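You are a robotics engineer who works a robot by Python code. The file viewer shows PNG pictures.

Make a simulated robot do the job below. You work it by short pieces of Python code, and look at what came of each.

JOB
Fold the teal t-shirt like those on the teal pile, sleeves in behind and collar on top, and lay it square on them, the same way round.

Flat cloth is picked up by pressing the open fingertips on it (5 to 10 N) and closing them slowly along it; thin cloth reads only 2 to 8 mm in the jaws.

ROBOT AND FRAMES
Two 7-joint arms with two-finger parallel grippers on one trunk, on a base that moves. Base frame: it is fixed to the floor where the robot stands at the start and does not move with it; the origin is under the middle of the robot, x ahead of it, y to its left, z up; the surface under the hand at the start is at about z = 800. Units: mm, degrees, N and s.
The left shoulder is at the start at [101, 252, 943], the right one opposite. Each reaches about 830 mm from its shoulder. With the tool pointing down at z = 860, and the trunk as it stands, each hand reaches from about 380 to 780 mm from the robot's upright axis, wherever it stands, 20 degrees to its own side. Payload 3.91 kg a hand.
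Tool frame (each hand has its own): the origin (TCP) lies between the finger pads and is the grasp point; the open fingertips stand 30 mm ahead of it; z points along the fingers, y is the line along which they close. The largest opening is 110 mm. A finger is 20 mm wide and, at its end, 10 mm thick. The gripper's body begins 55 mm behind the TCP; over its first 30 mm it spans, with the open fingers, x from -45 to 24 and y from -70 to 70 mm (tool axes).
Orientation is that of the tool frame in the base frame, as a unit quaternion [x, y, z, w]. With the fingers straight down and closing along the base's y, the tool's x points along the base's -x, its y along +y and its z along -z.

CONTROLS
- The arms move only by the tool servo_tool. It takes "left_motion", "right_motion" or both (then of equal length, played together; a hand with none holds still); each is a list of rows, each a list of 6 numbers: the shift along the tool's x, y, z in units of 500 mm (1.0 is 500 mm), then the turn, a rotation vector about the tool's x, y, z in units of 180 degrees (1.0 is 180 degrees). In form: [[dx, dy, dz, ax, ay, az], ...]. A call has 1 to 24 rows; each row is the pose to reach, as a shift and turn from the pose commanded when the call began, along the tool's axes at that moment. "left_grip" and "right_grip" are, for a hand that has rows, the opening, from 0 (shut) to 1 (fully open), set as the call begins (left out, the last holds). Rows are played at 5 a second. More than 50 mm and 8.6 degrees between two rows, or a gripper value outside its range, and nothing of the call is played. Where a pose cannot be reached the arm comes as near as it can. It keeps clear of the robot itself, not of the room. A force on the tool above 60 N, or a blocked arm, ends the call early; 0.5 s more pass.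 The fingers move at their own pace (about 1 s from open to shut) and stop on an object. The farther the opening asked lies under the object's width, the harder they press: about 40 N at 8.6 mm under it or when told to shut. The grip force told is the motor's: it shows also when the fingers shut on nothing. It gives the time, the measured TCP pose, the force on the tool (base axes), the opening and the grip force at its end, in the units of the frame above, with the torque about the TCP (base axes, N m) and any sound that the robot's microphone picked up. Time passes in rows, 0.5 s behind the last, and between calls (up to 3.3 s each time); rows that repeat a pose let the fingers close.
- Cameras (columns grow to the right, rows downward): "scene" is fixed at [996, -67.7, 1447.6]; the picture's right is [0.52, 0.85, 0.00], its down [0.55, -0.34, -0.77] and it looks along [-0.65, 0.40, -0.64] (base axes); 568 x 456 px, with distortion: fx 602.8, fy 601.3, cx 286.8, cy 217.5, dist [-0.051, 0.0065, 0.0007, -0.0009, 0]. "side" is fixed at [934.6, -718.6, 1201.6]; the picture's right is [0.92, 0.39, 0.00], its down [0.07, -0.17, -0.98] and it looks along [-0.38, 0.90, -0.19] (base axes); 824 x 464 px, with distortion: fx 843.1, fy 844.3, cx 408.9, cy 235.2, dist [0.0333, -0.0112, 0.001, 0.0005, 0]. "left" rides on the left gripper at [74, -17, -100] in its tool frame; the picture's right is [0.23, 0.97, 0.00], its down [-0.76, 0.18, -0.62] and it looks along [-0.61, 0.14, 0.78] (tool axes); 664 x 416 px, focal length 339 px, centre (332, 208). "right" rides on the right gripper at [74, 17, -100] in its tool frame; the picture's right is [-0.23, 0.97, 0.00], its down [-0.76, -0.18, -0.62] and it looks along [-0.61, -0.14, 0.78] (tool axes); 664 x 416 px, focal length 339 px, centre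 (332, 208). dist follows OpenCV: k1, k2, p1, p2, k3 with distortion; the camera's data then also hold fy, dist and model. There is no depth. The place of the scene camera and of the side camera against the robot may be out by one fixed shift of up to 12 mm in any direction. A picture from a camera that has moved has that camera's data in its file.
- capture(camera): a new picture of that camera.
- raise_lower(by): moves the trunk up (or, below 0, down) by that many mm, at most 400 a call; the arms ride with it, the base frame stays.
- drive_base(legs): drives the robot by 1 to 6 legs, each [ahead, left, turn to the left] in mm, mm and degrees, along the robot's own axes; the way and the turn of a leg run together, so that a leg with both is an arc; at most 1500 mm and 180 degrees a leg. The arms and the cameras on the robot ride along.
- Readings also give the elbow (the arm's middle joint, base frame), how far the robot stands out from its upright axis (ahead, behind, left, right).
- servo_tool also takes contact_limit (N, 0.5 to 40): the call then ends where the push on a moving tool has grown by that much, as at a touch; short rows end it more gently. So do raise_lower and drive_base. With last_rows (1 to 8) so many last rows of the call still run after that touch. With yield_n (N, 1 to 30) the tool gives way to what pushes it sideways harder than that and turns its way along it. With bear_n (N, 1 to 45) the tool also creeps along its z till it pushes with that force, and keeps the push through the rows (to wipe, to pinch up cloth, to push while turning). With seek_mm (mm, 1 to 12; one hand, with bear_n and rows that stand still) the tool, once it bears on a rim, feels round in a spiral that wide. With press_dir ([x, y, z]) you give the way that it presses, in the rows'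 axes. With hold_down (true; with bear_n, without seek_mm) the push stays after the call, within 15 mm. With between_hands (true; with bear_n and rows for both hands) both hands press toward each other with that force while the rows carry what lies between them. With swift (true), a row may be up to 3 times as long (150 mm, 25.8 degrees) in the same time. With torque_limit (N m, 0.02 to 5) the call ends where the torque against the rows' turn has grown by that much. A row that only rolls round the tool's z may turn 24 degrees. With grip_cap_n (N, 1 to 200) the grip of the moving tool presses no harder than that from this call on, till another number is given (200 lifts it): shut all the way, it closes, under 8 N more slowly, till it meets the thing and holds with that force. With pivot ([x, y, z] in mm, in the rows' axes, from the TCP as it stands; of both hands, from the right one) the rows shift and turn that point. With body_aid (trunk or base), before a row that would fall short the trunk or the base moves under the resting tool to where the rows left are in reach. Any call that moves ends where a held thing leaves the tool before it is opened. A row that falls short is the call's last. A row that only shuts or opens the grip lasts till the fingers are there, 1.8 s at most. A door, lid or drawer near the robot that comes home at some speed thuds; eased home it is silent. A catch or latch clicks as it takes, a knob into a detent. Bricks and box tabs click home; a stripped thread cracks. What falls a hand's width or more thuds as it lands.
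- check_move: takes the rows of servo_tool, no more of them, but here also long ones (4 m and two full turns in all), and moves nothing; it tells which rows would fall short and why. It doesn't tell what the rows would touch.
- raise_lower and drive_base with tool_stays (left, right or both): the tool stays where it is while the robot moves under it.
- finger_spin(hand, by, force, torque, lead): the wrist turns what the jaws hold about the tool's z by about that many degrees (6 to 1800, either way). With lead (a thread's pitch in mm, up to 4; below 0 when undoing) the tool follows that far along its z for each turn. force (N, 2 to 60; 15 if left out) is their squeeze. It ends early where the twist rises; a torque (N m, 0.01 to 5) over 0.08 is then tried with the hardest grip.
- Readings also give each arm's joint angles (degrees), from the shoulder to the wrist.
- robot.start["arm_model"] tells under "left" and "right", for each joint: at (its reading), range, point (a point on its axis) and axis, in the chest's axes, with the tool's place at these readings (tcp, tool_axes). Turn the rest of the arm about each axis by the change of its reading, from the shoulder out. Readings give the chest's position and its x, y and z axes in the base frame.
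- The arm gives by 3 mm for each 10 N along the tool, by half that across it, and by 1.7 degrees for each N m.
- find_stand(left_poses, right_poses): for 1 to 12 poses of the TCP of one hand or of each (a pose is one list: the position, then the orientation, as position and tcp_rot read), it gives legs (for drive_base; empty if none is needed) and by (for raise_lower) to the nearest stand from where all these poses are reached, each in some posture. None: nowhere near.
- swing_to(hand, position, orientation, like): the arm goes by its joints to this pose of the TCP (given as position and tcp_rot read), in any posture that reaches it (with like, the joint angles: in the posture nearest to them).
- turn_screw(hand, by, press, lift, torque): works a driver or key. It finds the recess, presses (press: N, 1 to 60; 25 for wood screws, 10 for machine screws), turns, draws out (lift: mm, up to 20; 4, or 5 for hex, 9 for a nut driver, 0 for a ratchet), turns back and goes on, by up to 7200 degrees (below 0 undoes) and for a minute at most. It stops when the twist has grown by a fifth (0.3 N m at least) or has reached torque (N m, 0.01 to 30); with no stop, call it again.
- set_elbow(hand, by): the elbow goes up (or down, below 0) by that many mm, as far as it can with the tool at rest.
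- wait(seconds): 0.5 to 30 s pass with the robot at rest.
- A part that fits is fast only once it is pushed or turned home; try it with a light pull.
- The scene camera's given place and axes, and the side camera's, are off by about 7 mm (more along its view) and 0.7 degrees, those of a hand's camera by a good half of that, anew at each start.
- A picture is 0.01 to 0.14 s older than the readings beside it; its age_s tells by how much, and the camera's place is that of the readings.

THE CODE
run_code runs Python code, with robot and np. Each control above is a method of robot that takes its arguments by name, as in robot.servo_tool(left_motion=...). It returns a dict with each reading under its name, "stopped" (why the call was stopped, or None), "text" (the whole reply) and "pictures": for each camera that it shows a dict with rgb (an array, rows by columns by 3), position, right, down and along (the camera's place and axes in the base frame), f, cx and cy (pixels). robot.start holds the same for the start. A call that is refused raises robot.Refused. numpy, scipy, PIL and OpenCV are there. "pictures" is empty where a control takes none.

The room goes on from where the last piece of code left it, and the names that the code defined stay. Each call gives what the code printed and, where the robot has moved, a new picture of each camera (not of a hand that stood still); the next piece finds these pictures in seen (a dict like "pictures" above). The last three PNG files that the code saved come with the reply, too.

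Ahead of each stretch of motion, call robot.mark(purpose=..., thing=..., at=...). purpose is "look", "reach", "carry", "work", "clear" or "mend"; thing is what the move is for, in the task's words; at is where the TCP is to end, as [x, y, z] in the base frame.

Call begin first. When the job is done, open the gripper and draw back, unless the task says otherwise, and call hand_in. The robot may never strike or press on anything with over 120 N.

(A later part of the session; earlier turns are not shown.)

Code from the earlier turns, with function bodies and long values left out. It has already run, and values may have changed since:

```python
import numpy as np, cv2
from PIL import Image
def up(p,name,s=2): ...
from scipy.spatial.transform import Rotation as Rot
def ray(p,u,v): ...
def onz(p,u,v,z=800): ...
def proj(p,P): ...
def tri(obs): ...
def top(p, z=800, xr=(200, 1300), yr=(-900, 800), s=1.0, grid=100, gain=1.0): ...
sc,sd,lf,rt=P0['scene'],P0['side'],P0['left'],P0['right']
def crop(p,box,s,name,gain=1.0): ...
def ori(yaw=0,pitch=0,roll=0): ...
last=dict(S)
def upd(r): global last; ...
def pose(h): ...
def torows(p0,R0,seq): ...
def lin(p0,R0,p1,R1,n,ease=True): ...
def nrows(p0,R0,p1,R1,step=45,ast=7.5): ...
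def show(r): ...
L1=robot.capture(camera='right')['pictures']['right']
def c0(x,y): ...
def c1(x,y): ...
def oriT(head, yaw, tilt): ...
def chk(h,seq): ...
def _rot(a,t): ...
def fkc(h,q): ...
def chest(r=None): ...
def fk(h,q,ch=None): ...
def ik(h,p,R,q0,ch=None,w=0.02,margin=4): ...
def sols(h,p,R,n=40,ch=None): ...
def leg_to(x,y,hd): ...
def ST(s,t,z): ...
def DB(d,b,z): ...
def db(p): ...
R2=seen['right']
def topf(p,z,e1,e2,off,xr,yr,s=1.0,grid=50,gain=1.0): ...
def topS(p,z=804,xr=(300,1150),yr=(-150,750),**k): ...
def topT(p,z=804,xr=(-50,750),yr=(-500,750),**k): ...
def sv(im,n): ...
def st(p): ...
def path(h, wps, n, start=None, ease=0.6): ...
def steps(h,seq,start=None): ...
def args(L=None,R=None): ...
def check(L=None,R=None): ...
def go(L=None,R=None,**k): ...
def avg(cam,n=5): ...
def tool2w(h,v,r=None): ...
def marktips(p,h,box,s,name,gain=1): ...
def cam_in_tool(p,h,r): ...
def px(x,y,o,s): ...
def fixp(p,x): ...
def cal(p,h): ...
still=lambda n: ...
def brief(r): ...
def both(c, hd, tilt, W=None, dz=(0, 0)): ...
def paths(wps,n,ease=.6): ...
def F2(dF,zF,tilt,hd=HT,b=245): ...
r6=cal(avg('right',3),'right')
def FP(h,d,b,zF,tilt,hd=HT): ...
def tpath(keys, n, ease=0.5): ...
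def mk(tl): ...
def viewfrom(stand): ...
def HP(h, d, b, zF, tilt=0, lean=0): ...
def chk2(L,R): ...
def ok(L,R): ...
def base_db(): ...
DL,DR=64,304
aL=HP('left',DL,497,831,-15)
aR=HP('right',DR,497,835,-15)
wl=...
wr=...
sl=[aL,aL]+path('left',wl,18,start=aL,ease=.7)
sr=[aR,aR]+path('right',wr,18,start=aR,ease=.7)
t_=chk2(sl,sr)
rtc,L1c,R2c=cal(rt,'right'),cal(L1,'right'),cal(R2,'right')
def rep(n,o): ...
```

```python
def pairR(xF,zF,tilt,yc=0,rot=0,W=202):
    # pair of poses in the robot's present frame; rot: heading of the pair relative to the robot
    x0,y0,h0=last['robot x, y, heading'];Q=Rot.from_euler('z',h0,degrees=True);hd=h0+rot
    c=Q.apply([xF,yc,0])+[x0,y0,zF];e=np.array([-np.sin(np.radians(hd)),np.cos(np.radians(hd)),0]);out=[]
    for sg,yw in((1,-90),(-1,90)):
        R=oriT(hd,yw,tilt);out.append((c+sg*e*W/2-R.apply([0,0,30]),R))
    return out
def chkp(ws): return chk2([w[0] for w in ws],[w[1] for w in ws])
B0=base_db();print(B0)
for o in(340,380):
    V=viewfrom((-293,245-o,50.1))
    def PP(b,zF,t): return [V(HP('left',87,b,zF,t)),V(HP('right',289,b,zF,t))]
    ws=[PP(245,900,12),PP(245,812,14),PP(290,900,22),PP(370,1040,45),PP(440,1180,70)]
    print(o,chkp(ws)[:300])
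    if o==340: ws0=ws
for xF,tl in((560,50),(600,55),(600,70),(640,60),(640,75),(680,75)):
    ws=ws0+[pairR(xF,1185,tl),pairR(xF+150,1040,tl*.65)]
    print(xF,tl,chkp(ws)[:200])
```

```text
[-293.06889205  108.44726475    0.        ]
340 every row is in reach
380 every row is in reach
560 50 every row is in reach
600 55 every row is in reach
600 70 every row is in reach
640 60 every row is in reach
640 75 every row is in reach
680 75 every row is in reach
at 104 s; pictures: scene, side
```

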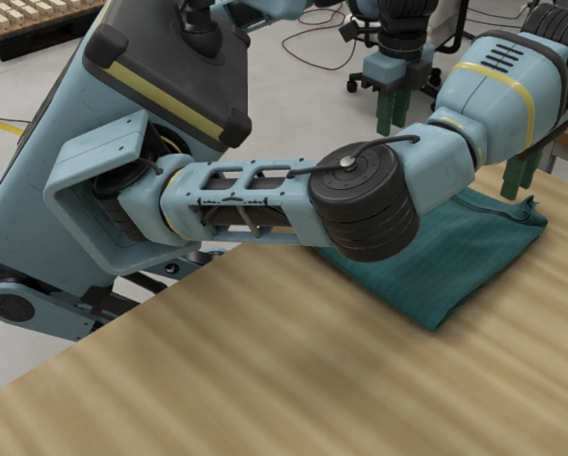

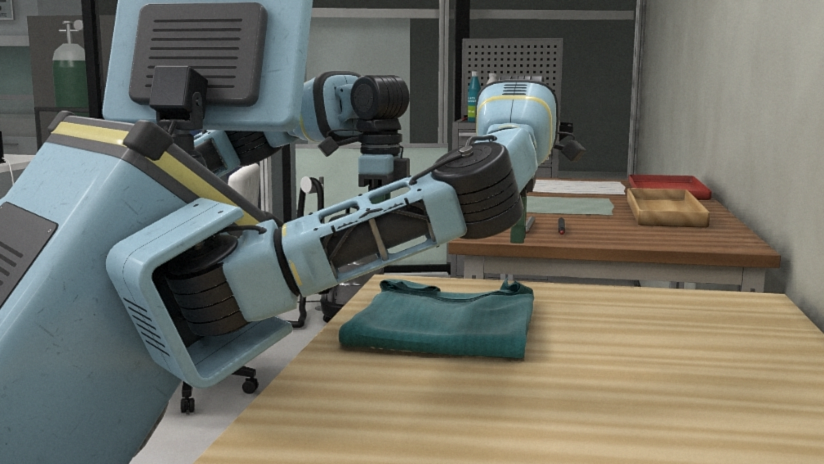

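```python
for xF,tl in((520,45),(490,40),(490,32),(460,35),(460,27),(440,30),(440,22)):
    ws=ws0+[pairR(600,1185,58),pairR(xF,1180,tl),pairR(xF+150,1045,tl*.8+5),pairR(770,850,18),pairR(825,846,35)]
    print(xF,tl,chkp(ws)[:330].replace('\n',' | '))
for xe,tl in((760,12),(785,18),(785,24),(800,24)):
    ws=ws0+[pairR(600,1185,58),pairR(680,1000,35),pairR(xe,850,tl),pairR(xe+55,846,tl+17)]
    print('end',xe,tl,chkp(ws)[:230].replace('\n',' | '))
```

```text
520 45 every row is in reach
490 40 left hand would fall short: row 7 (row 7: joint 1, 6 at its end (1 is at the shoulder); short by 5.0 mm and 1.0 degrees; another posture of the arm reaches the last pose; with body_aid the robot looks for a place from which the rows are in reach) | right hand would fall short: row 7 (row 7: joint 1, 6 at its end (1 is at the shoul
490 32 left hand would fall short: row 7 (row 7: joint 1, 6 at its end (1 is at the shoulder); short by 18.0 mm and 5.0 degrees; another posture of the arm reaches the last pose; with body_aid the robot looks for a place from which the rows are in reach) | right hand would fall short: row 7 (row 7: joint 1, 6 at its end (1 is at the shou
460 35 left hand would fall short: row 7 (row 7: joint 1, 6 at its end (1 is at the shoulder); short by 34.0 mm and 6.0 degrees; another posture of the arm reaches the last pose; with body_aid the robot looks for a place from which the rows are in reach) | right hand would fall short: row 7 (row 7: joint 1, 6 at its end (1 is at the shou
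460 27 left hand would fall short: row 7, 8 (row 7: joint 1, 6 at its end (1 is at the shoulder); short by 44.0 mm and 11.0 degrees; another posture of the arm reaches the last pose; with body_aid the robot looks for a place from which the rows are in reach) | right hand would fall short: row 7, 8 (row 7: joint 1, 6 at its end (1 is at t
440 30 left hand would fall short: row 7, 8 (row 7: joint 1, 6 at its end (1 is at the shoulder); short by 55.0 mm and 10.0 degrees; another posture of the arm reaches the last pose; with body_aid the robot looks for a place from which the rows are in reach) | right hand would fall short: row 7, 8 (row 7: joint 1, 6 at its end (1 is at t
440 22 left hand would fall short: row 7, 8 (row 7: joint 1, 6 at its end (1 is at the shoulder); short by 64.0 mm and 16.0 degrees; another posture of the arm reaches the last pose; with body_aid the robot looks for a place from which the rows are in reach) | right hand would fall short: row 7, 8 (row 7: joint 1, 6 at its end (1 is at t
end 760 12 every row is in reach
end 785 18 every row is in reach
end 785 24 every row is in reach
end 800 24 every row is in reach
at 104 s; pictures: scene, side
```

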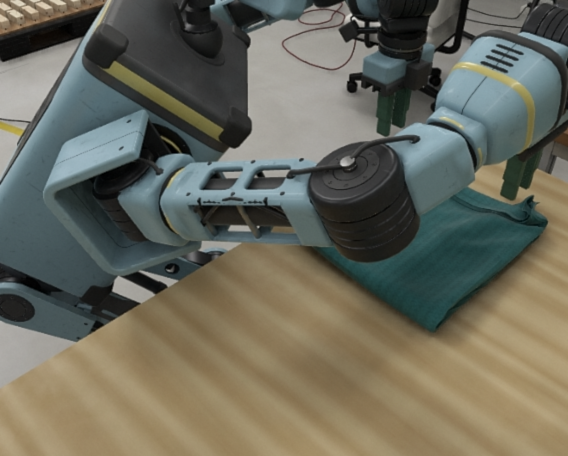

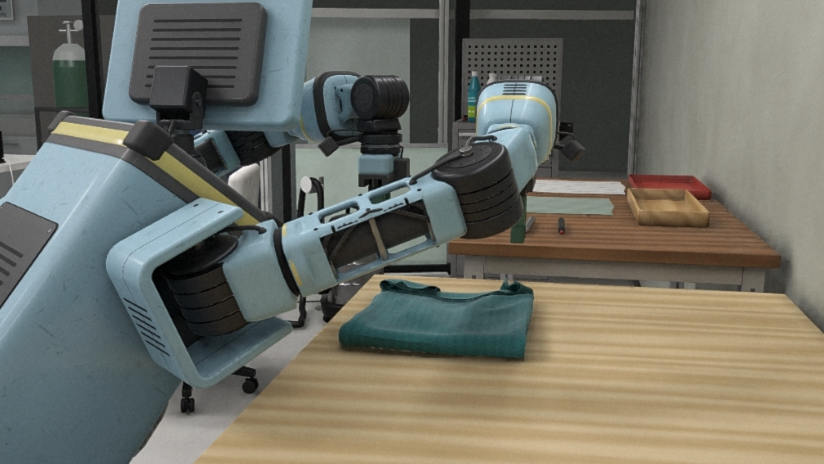

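```python
robot.mark(purpose="reach",thing="folded teal t-shirt, its half fold",at=list(HP('right',289,245,812,14)[0]))
g=DB(-295,-105,0);lg=leg_to(g[0],g[1],last['robot x, y, heading'][2]);print(lg)
r=upd(robot.drive_base(legs=[lg]));print(base_db(),last['robot x, y, heading'],db(pose('left')[0]),db(pose('right')[0]))
l16=cal(avg('left',3),'left');r16=cal(avg('right',3),'right')
sv(np.hstack([topT(l16,z=815,xr=(0,380),yr=(120,420),s=2.2),topT(r16,z=817,xr=(0,380),yr=(120,420),s=2.2,gain=1.8)]),'c.png')
crop(l16,(300,0,664,260),3,'a.png',1.3);crop(r16,(0,0,364,260),3,'b.png',2.2)
```

```text
[-164.98801175056067, -135.43419060818556, 0.0]
[-296.05046258 -104.85055577    0.        ] [118.3, -82.4, 62.1] [ 75.47070515 193.78579823 959.7       ] [294.25289671 194.56210932 962.9       ]
at 106 s; pictures: scene, right, left, side, c.png, a.png, b.png
```

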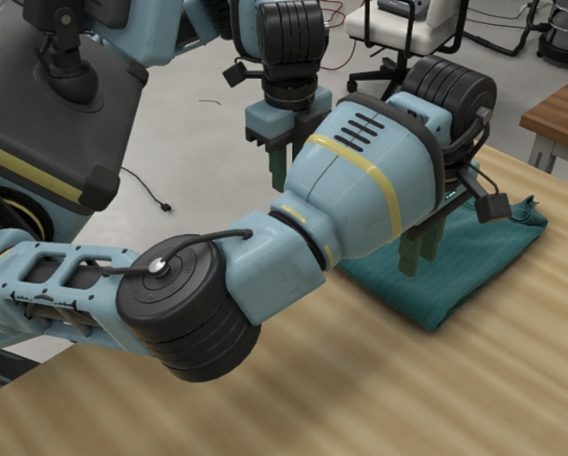

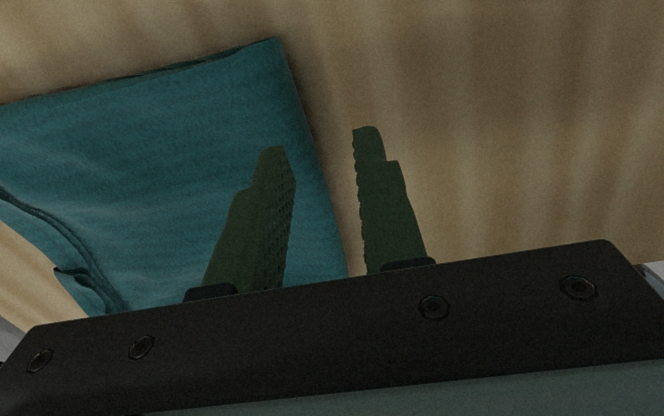

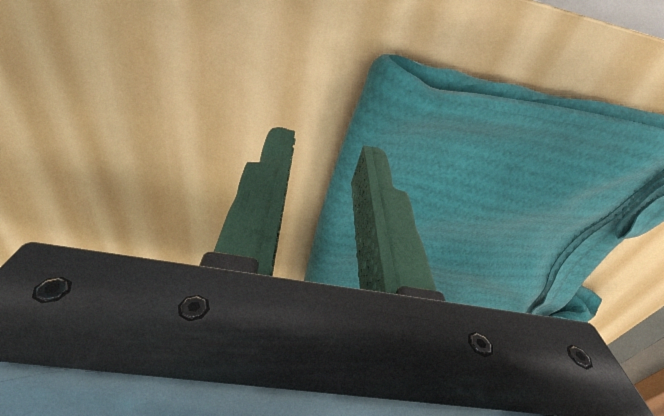

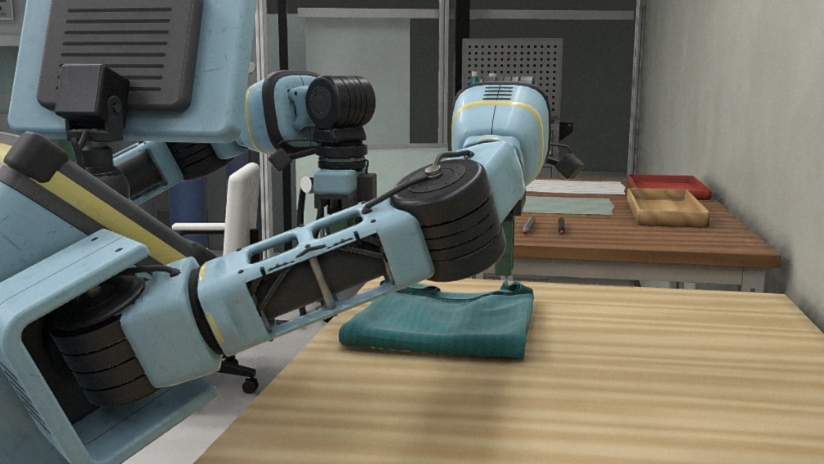

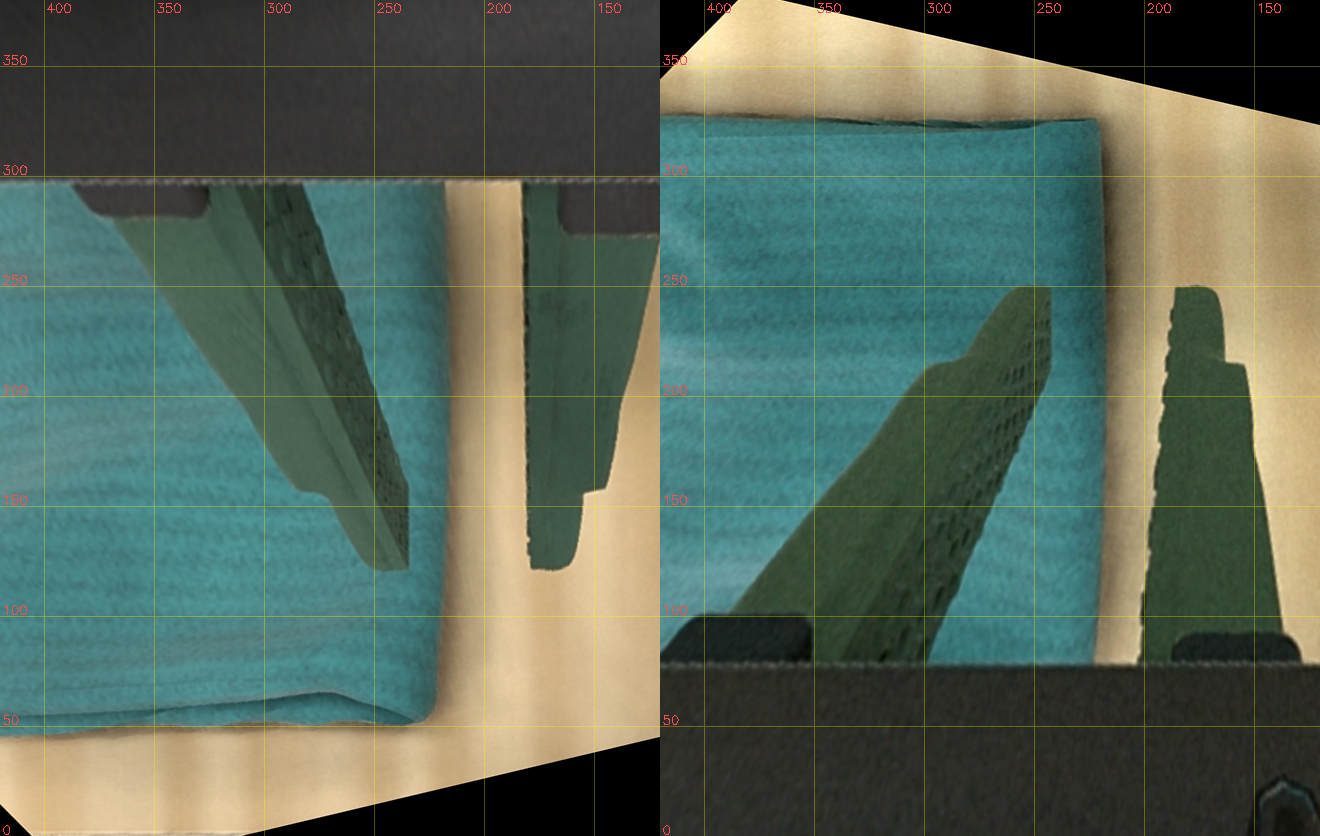

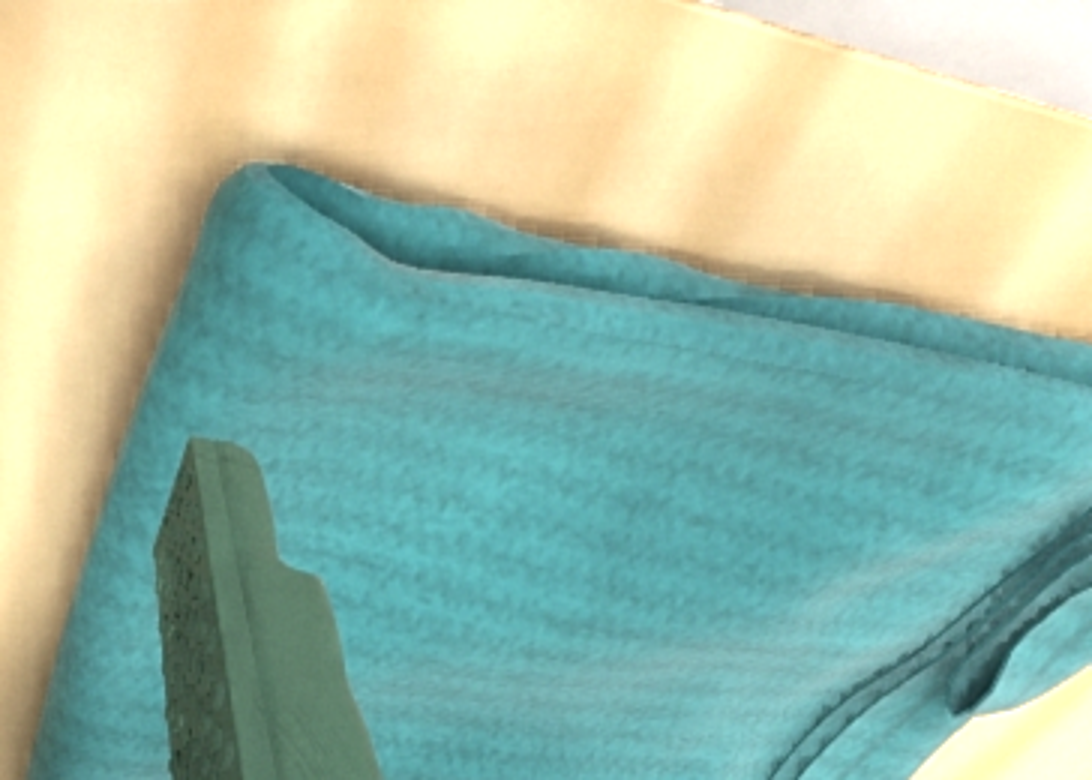

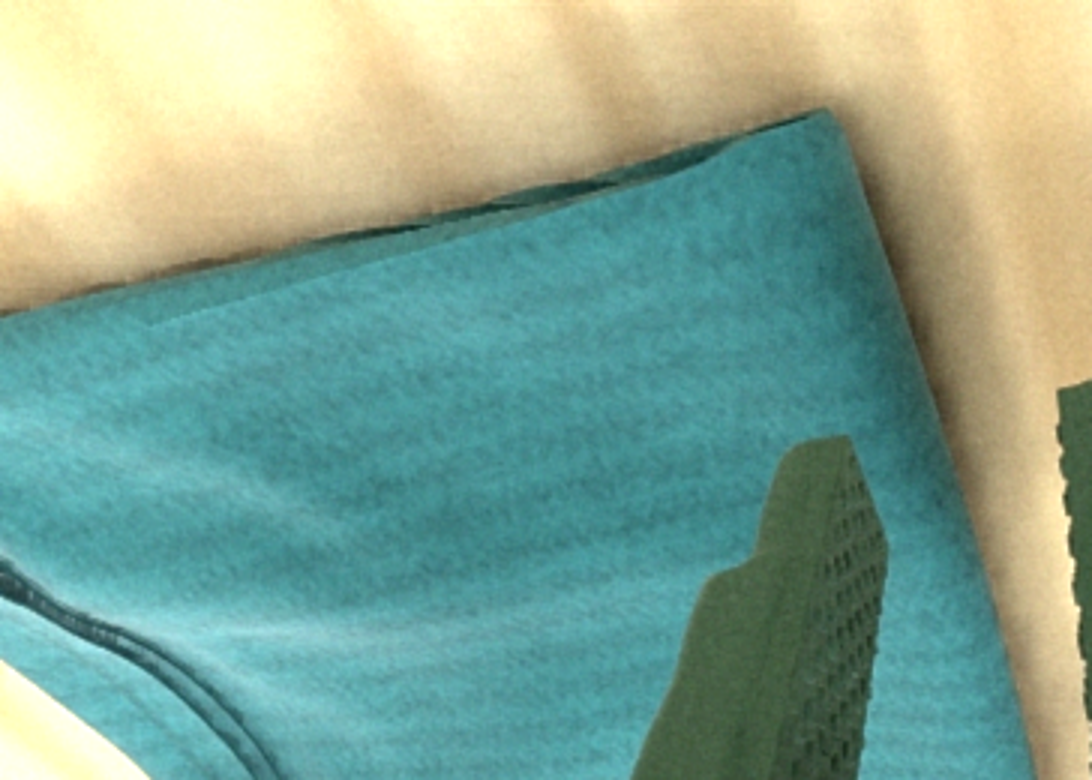

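```python
TZ={'left':799,'right':802};DD={'left':85,'right':290};TL=10
def NP(h,w,bO=215,hO=8,dz=0):
    t=np.radians(TL);return HP(h,DD[h],bO+w/2*np.cos(t),TZ[h]+hO+w/2*np.sin(t)+dz,TL)
sl=path('left',[NP('left',64,dz=45),NP('left',64)],9,ease=.8);sr=path('right',[NP('right',64,dz=45),NP('right',64)],9,ease=.8)
print(steps('left',sl),chk2(sl,sr))
r=go(sl,sr,left_grip=.58,right_grip=.58)
def looks():
    a=avg('left',3);b=avg('right',3)
    A=np.clip(a['rgb'][40:270,180:520]*1.3,0,255);B=np.clip(b['rgb'][40:270,150:490]*2.3,0,255)
    im=Image.fromarray(np.hstack([A,B]).astype(np.uint8));im.resize((im.width*2,im.height*2),Image.BICUBIC).save('a.png')
    crop(avg('side',3),(300,220,600,400),4,'b.png',1.4)
looks()
```

```text
(np.float64(20.0), np.float64(2.3)) every row is in reach
stopped None t 108.6
left [420.6, 334.2, 842.5] [-0.104, 0.991, 0.086, -0.009] F [-0.1, -0.3, 0.0] w 64.2 gf 0.1 q [146.1, -2.2, -94.4, 81.5, 99.3, -93.1, 32.9] el [129.9, 385.0, 1032.9]
right [621.0, 376.7, 844.9] [0.991, 0.101, -0.007, -0.085] F [-0.5, -0.2, -0.2] w 63.4 gf 0.1 q [139.4, 38.2, -90.1, 81.1, 96.3, -87.7, -86.5] el [677.1, 44.1, 989.0]
[118.3, -82.8, 62.1] [157.1, -7.3, 950.8] [-200.0, 314.0]
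at 109 s; pictures: scene, right, left, side, a.png, b.png
```

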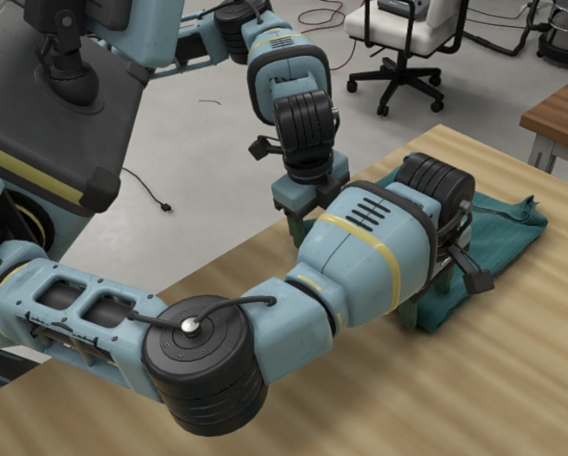

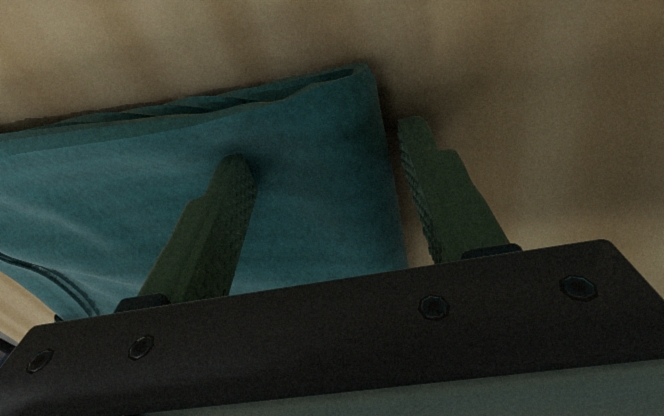

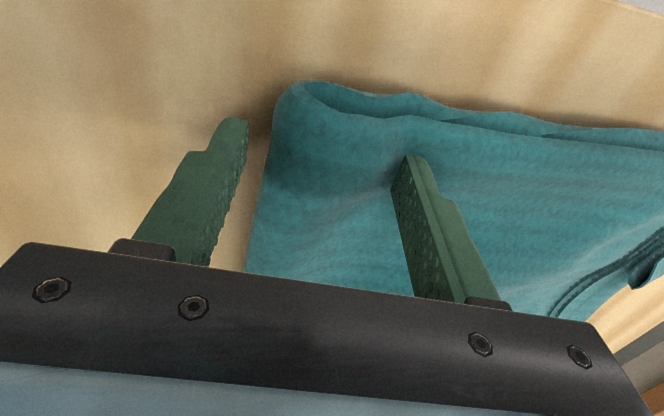

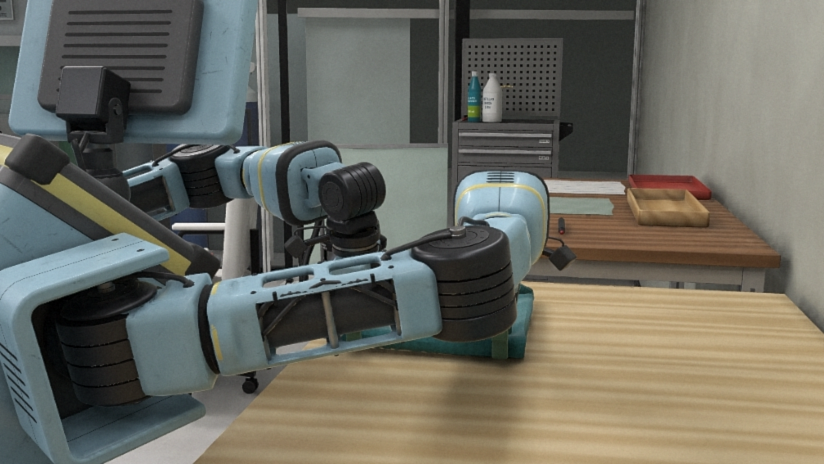

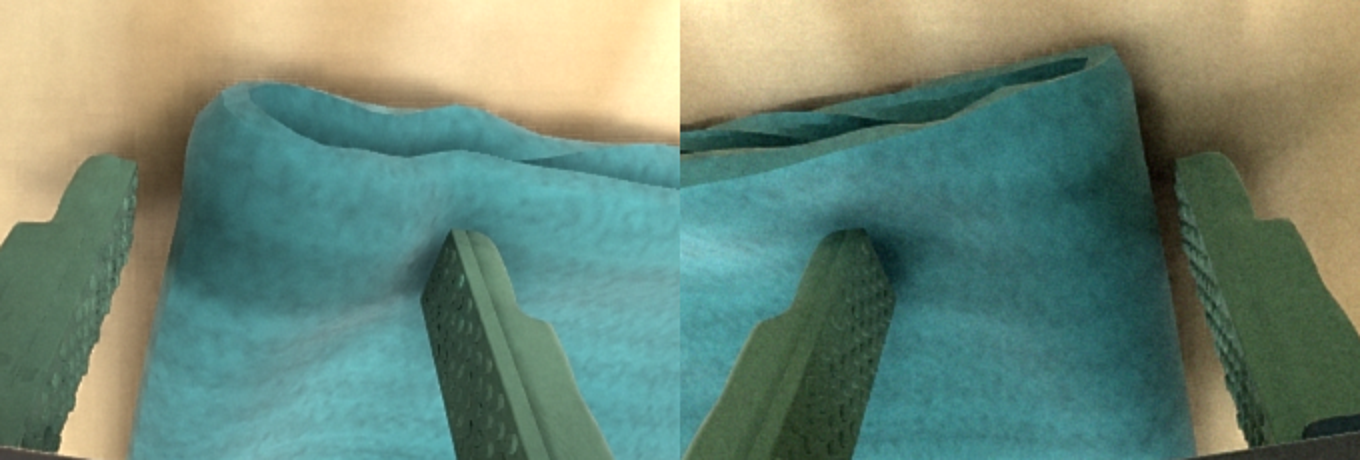

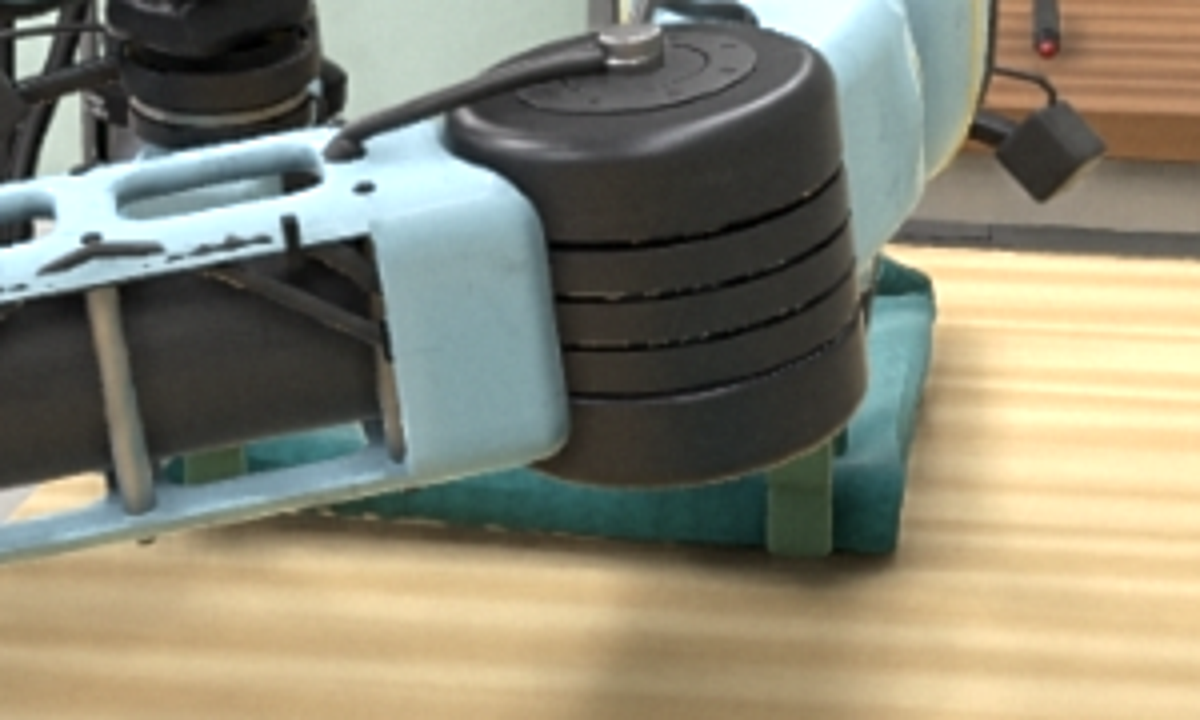

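```python
robot.mark(purpose="work",thing="folded teal t-shirt: pinch its half fold",at=list(NP('right',10,222)[0]))
for w,bO,hO in((48,219,6),(32,221,7)):
    r=upd(robot.servo_tool(**args([NP('left',w,bO,hO)],[NP('right',w,bO,hO)]),left_grip=w/110,right_grip=w/110));brief(r)
looks()
```

```text
109.4 None [('left', 838.8, 48.2, [-0.3, 0.2, 0.1], 0.0), ('right', 842.0, 48.3, [-0.9, 0.1, 0.4], 0.3)]
110.3 None [('left', 838.3, 32.2, [-0.1, 0.0, 0.4], 0.3), ('right', 841.5, 29.8, [-0.7, 0.4, 0.2], 0.5)]
at 110 s; pictures: scene, right, left, side, a.png, b.png
```

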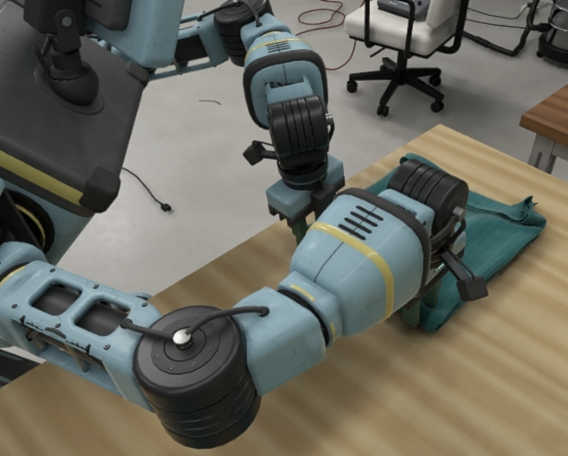

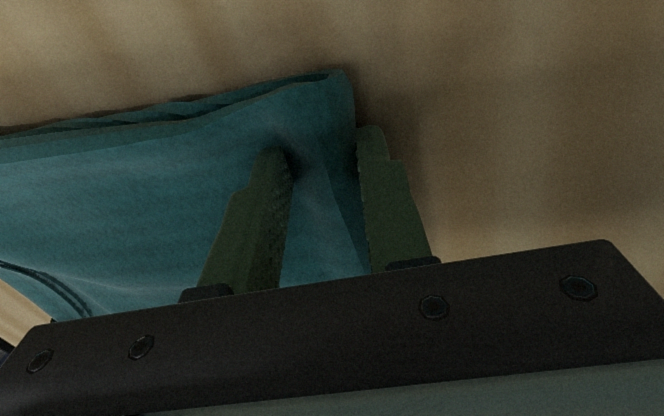

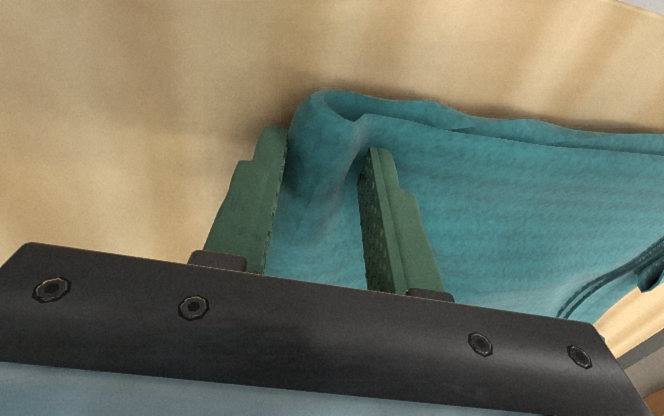

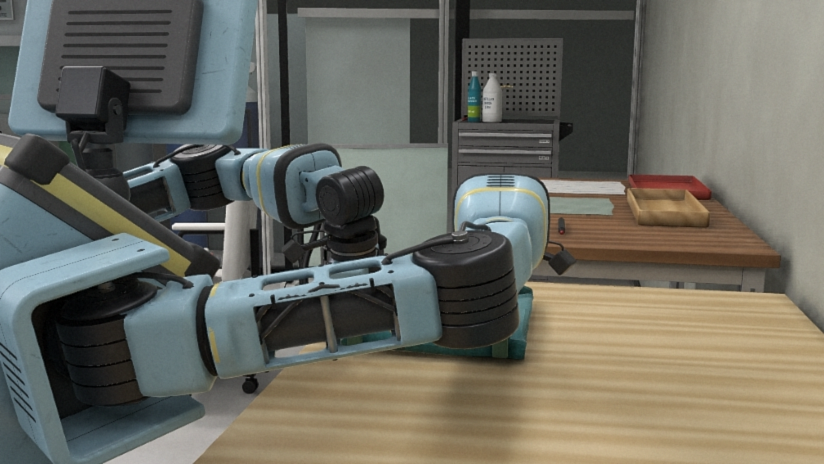

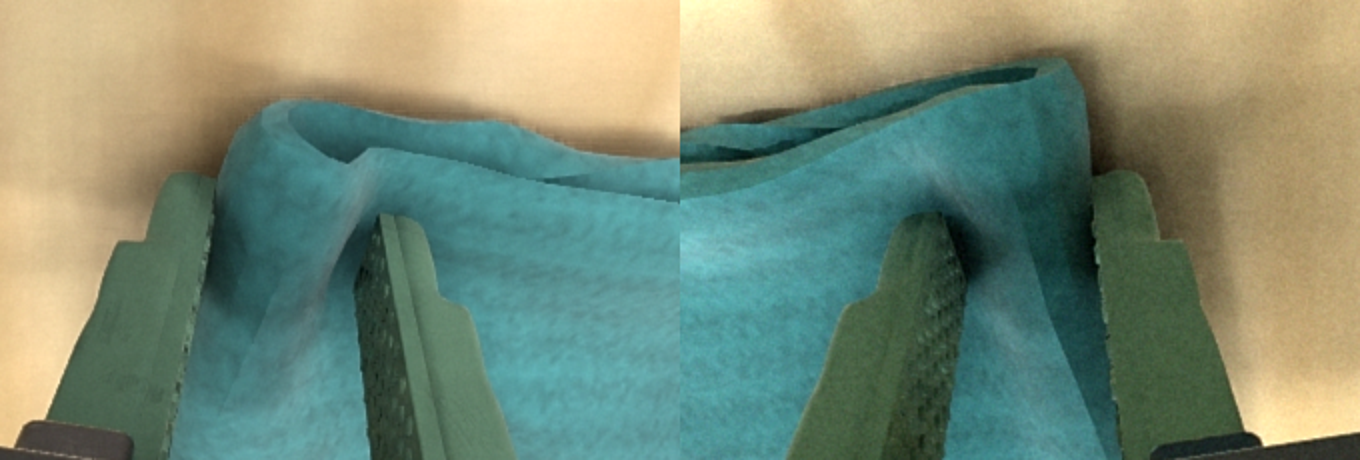

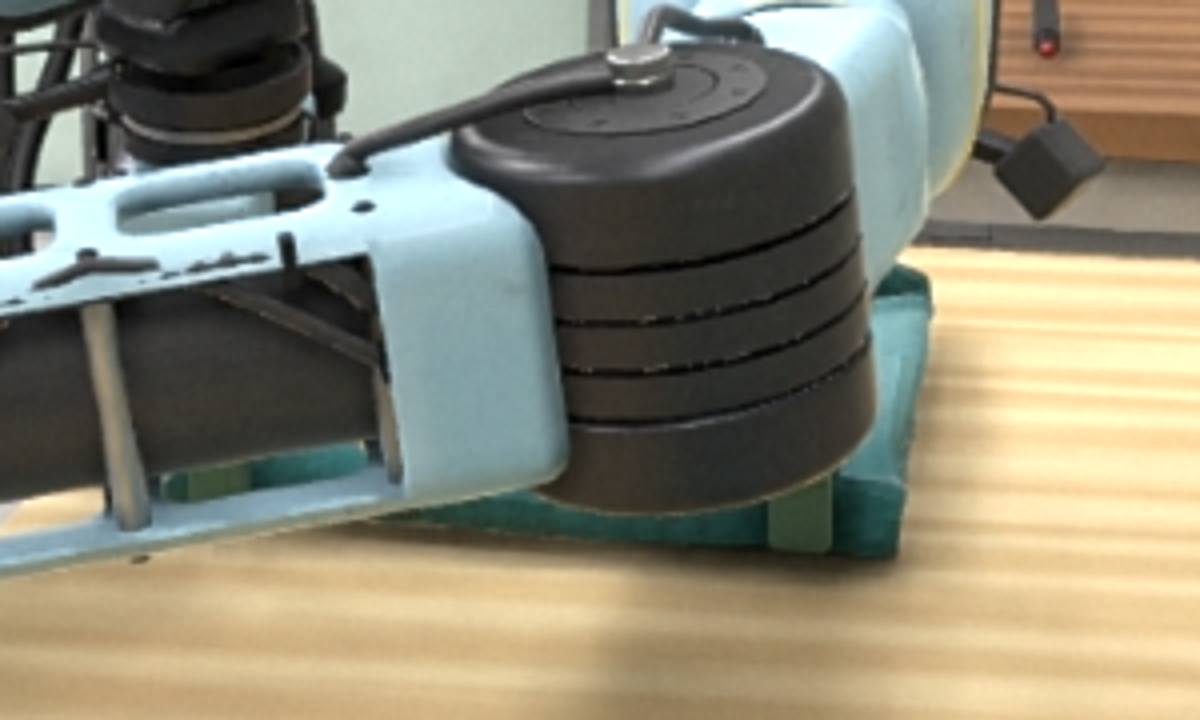

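```python
r=upd(robot.servo_tool(**args([NP('left',18,223,7)],[NP('right',18,223,7)]),left_grip=18/110,right_grip=18/110));brief(r)
r=upd(robot.servo_tool(**args([NP('left',8,225,7.5)]*3,[NP('right',8,225,7.5)]*3),left_grip=0,right_grip=0));brief(r)
looks();crop(avg('scene',3),(280,120,568,370),3,'c.png',1.6)
```

```text
111.1 None [('left', 837.5, 17.4, [0.0, 0.5, 1.5], 2.3), ('right', 840.3, 18.2, [-0.4, 0.7, 1.5], 2.3)]
112.2 None [('left', 838.3, 7.5, [-0.2, 0.9, 5.9], 31.8), ('right', 842.5, 8.3, [-0.5, 1.7, 5.8], 25.0)]
at 112 s; pictures: scene, right, left, side, a.png, b.png, c.png
```

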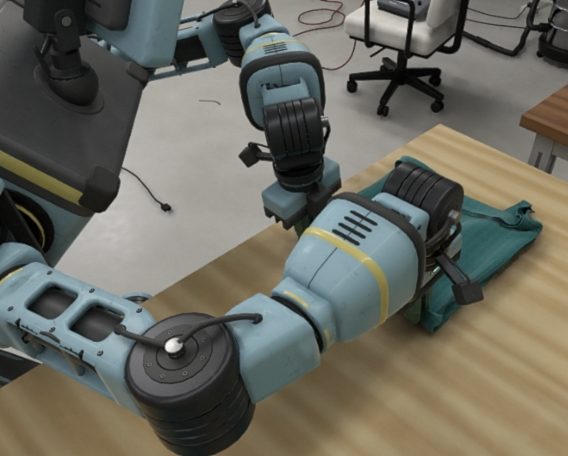

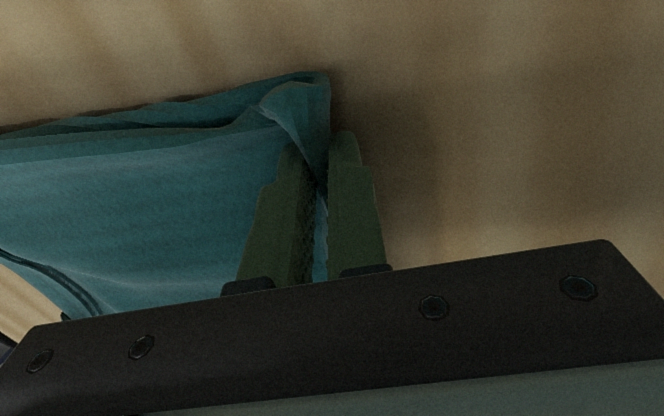

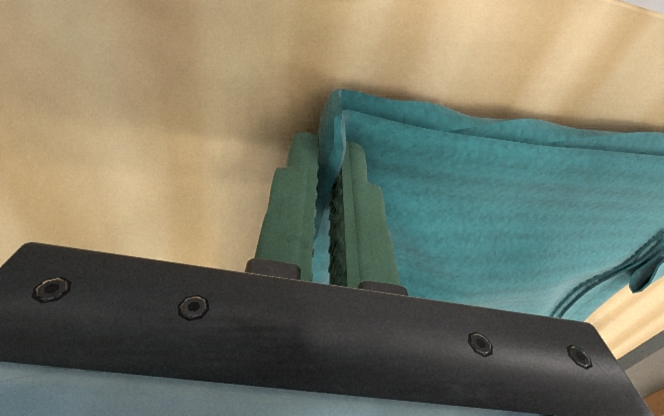

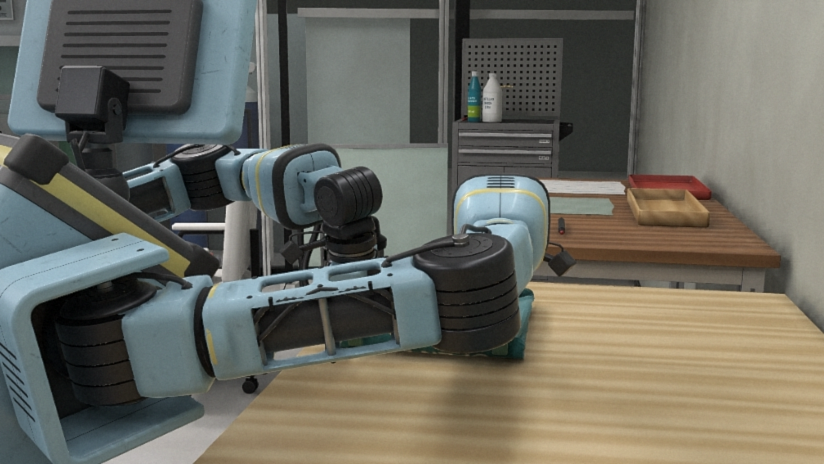

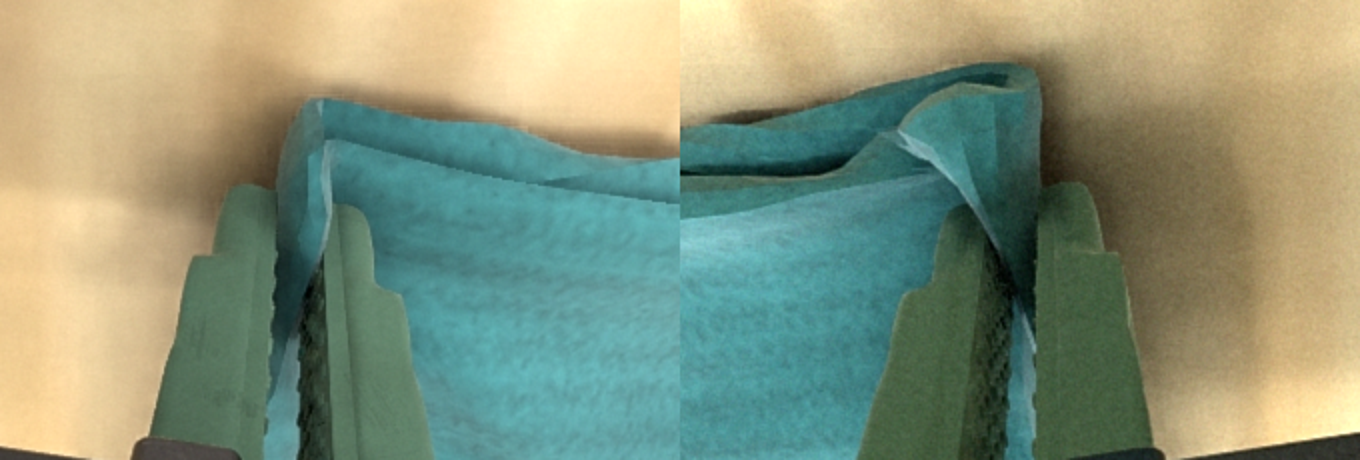

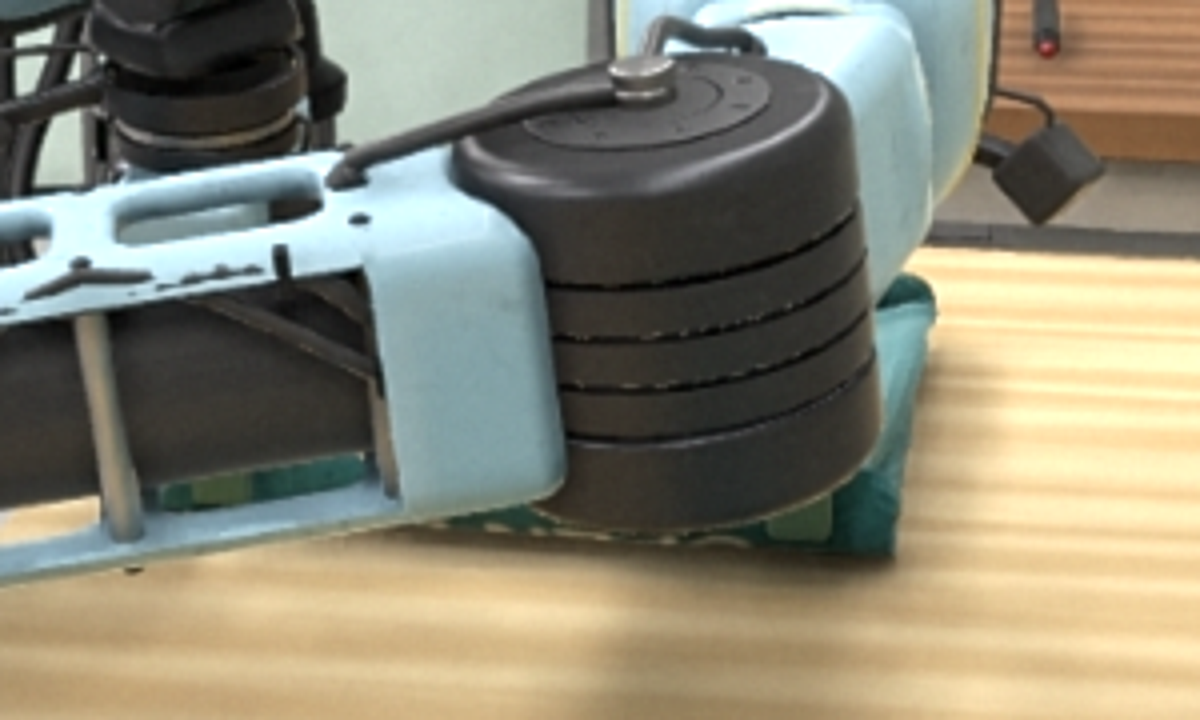

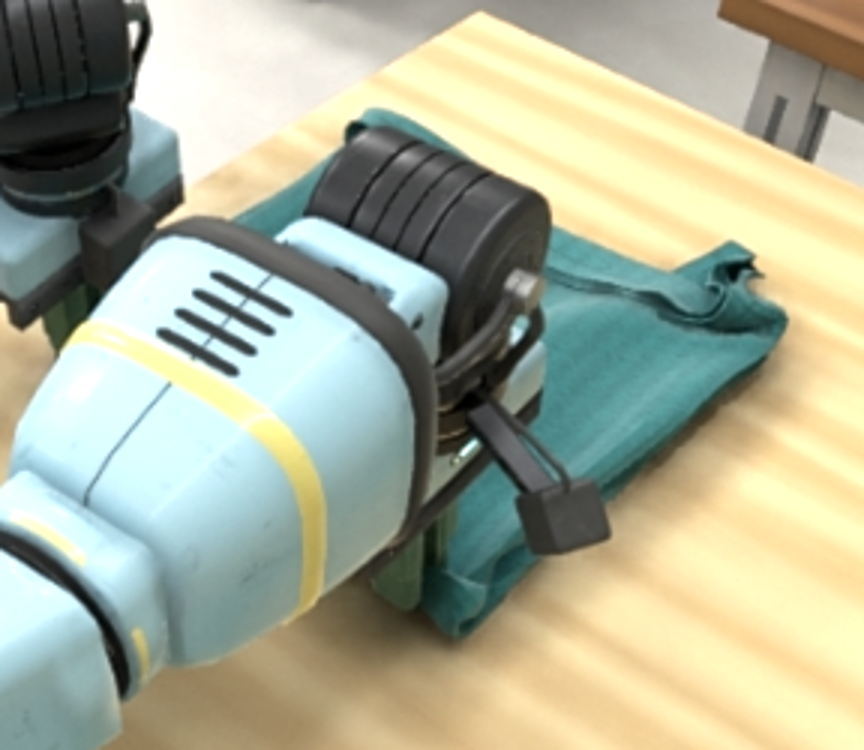

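```python
pL,pR=pose('left')[0],pose('right')[0];W2=np.linalg.norm((pL-pR)[:2])+2;print(W2,db(pL),db(pR))
def PP(b,zF,t): return [HP('left',84,b,zF-1.5,t),HP('right',291,b,zF+1.5,t)]
ws=[PP(245,850,13),PP(295,935,25),PP(365,1050,44),PP(430,1185,64)]
sl=path('left',[w[0] for w in ws],20,ease=.7);sr=path('right',[w[1] for w in ws],20,ease=.7)
t_=chk2(sl,sr);print(steps('left',sl),t_)
if t_.startswith('every'):
    robot.mark(purpose="carry",thing="folded teal t-shirt, to the teal pile",at=list(DB(580,-421,878)))
    r=go(sl,sr,left_grip=0,right_grip=0)
    crop(avg('side',3),(280,60,620,380),3,'b.png',1.4);crop(avg('scene',3),(280,20,568,370),3,'c.png',1.6)
```

```text
206.81086396966347 [ 84.41648678 223.89265776 838.3       ] [289.2273332  223.80785622 842.5       ]
(np.float64(27.0), np.float64(4.1)) every row is in reach
stopped None t 116.8
left [386.5, 493.0, 1193.6] [-0.089, 0.843, 0.527, -0.057] F [1.0, -0.3, -0.9] w 6.7 gf 29.8 q [170.4, -12.1, -93.9, 41.4, 59.5, -107.4, -15.6] el [143.1, 289.9, 1149.0]
right [589.4, 538.4, 1194.3] [0.847, 0.089, -0.054, -0.522] F [-2.3, -1.4, -2.7] w 6.7 gf 18.8 q [156.7, 9.1, -67.2, 24.6, 99.5, -66.4, -110.5] el [545.1, 130.0, 1104.9]
[118.3, -82.8, 62.1] [156.8, -7.5, 952.4] [-200.0, 314.0]
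at 118 s; pictures: scene, right, left, side, b.png, c.png
```

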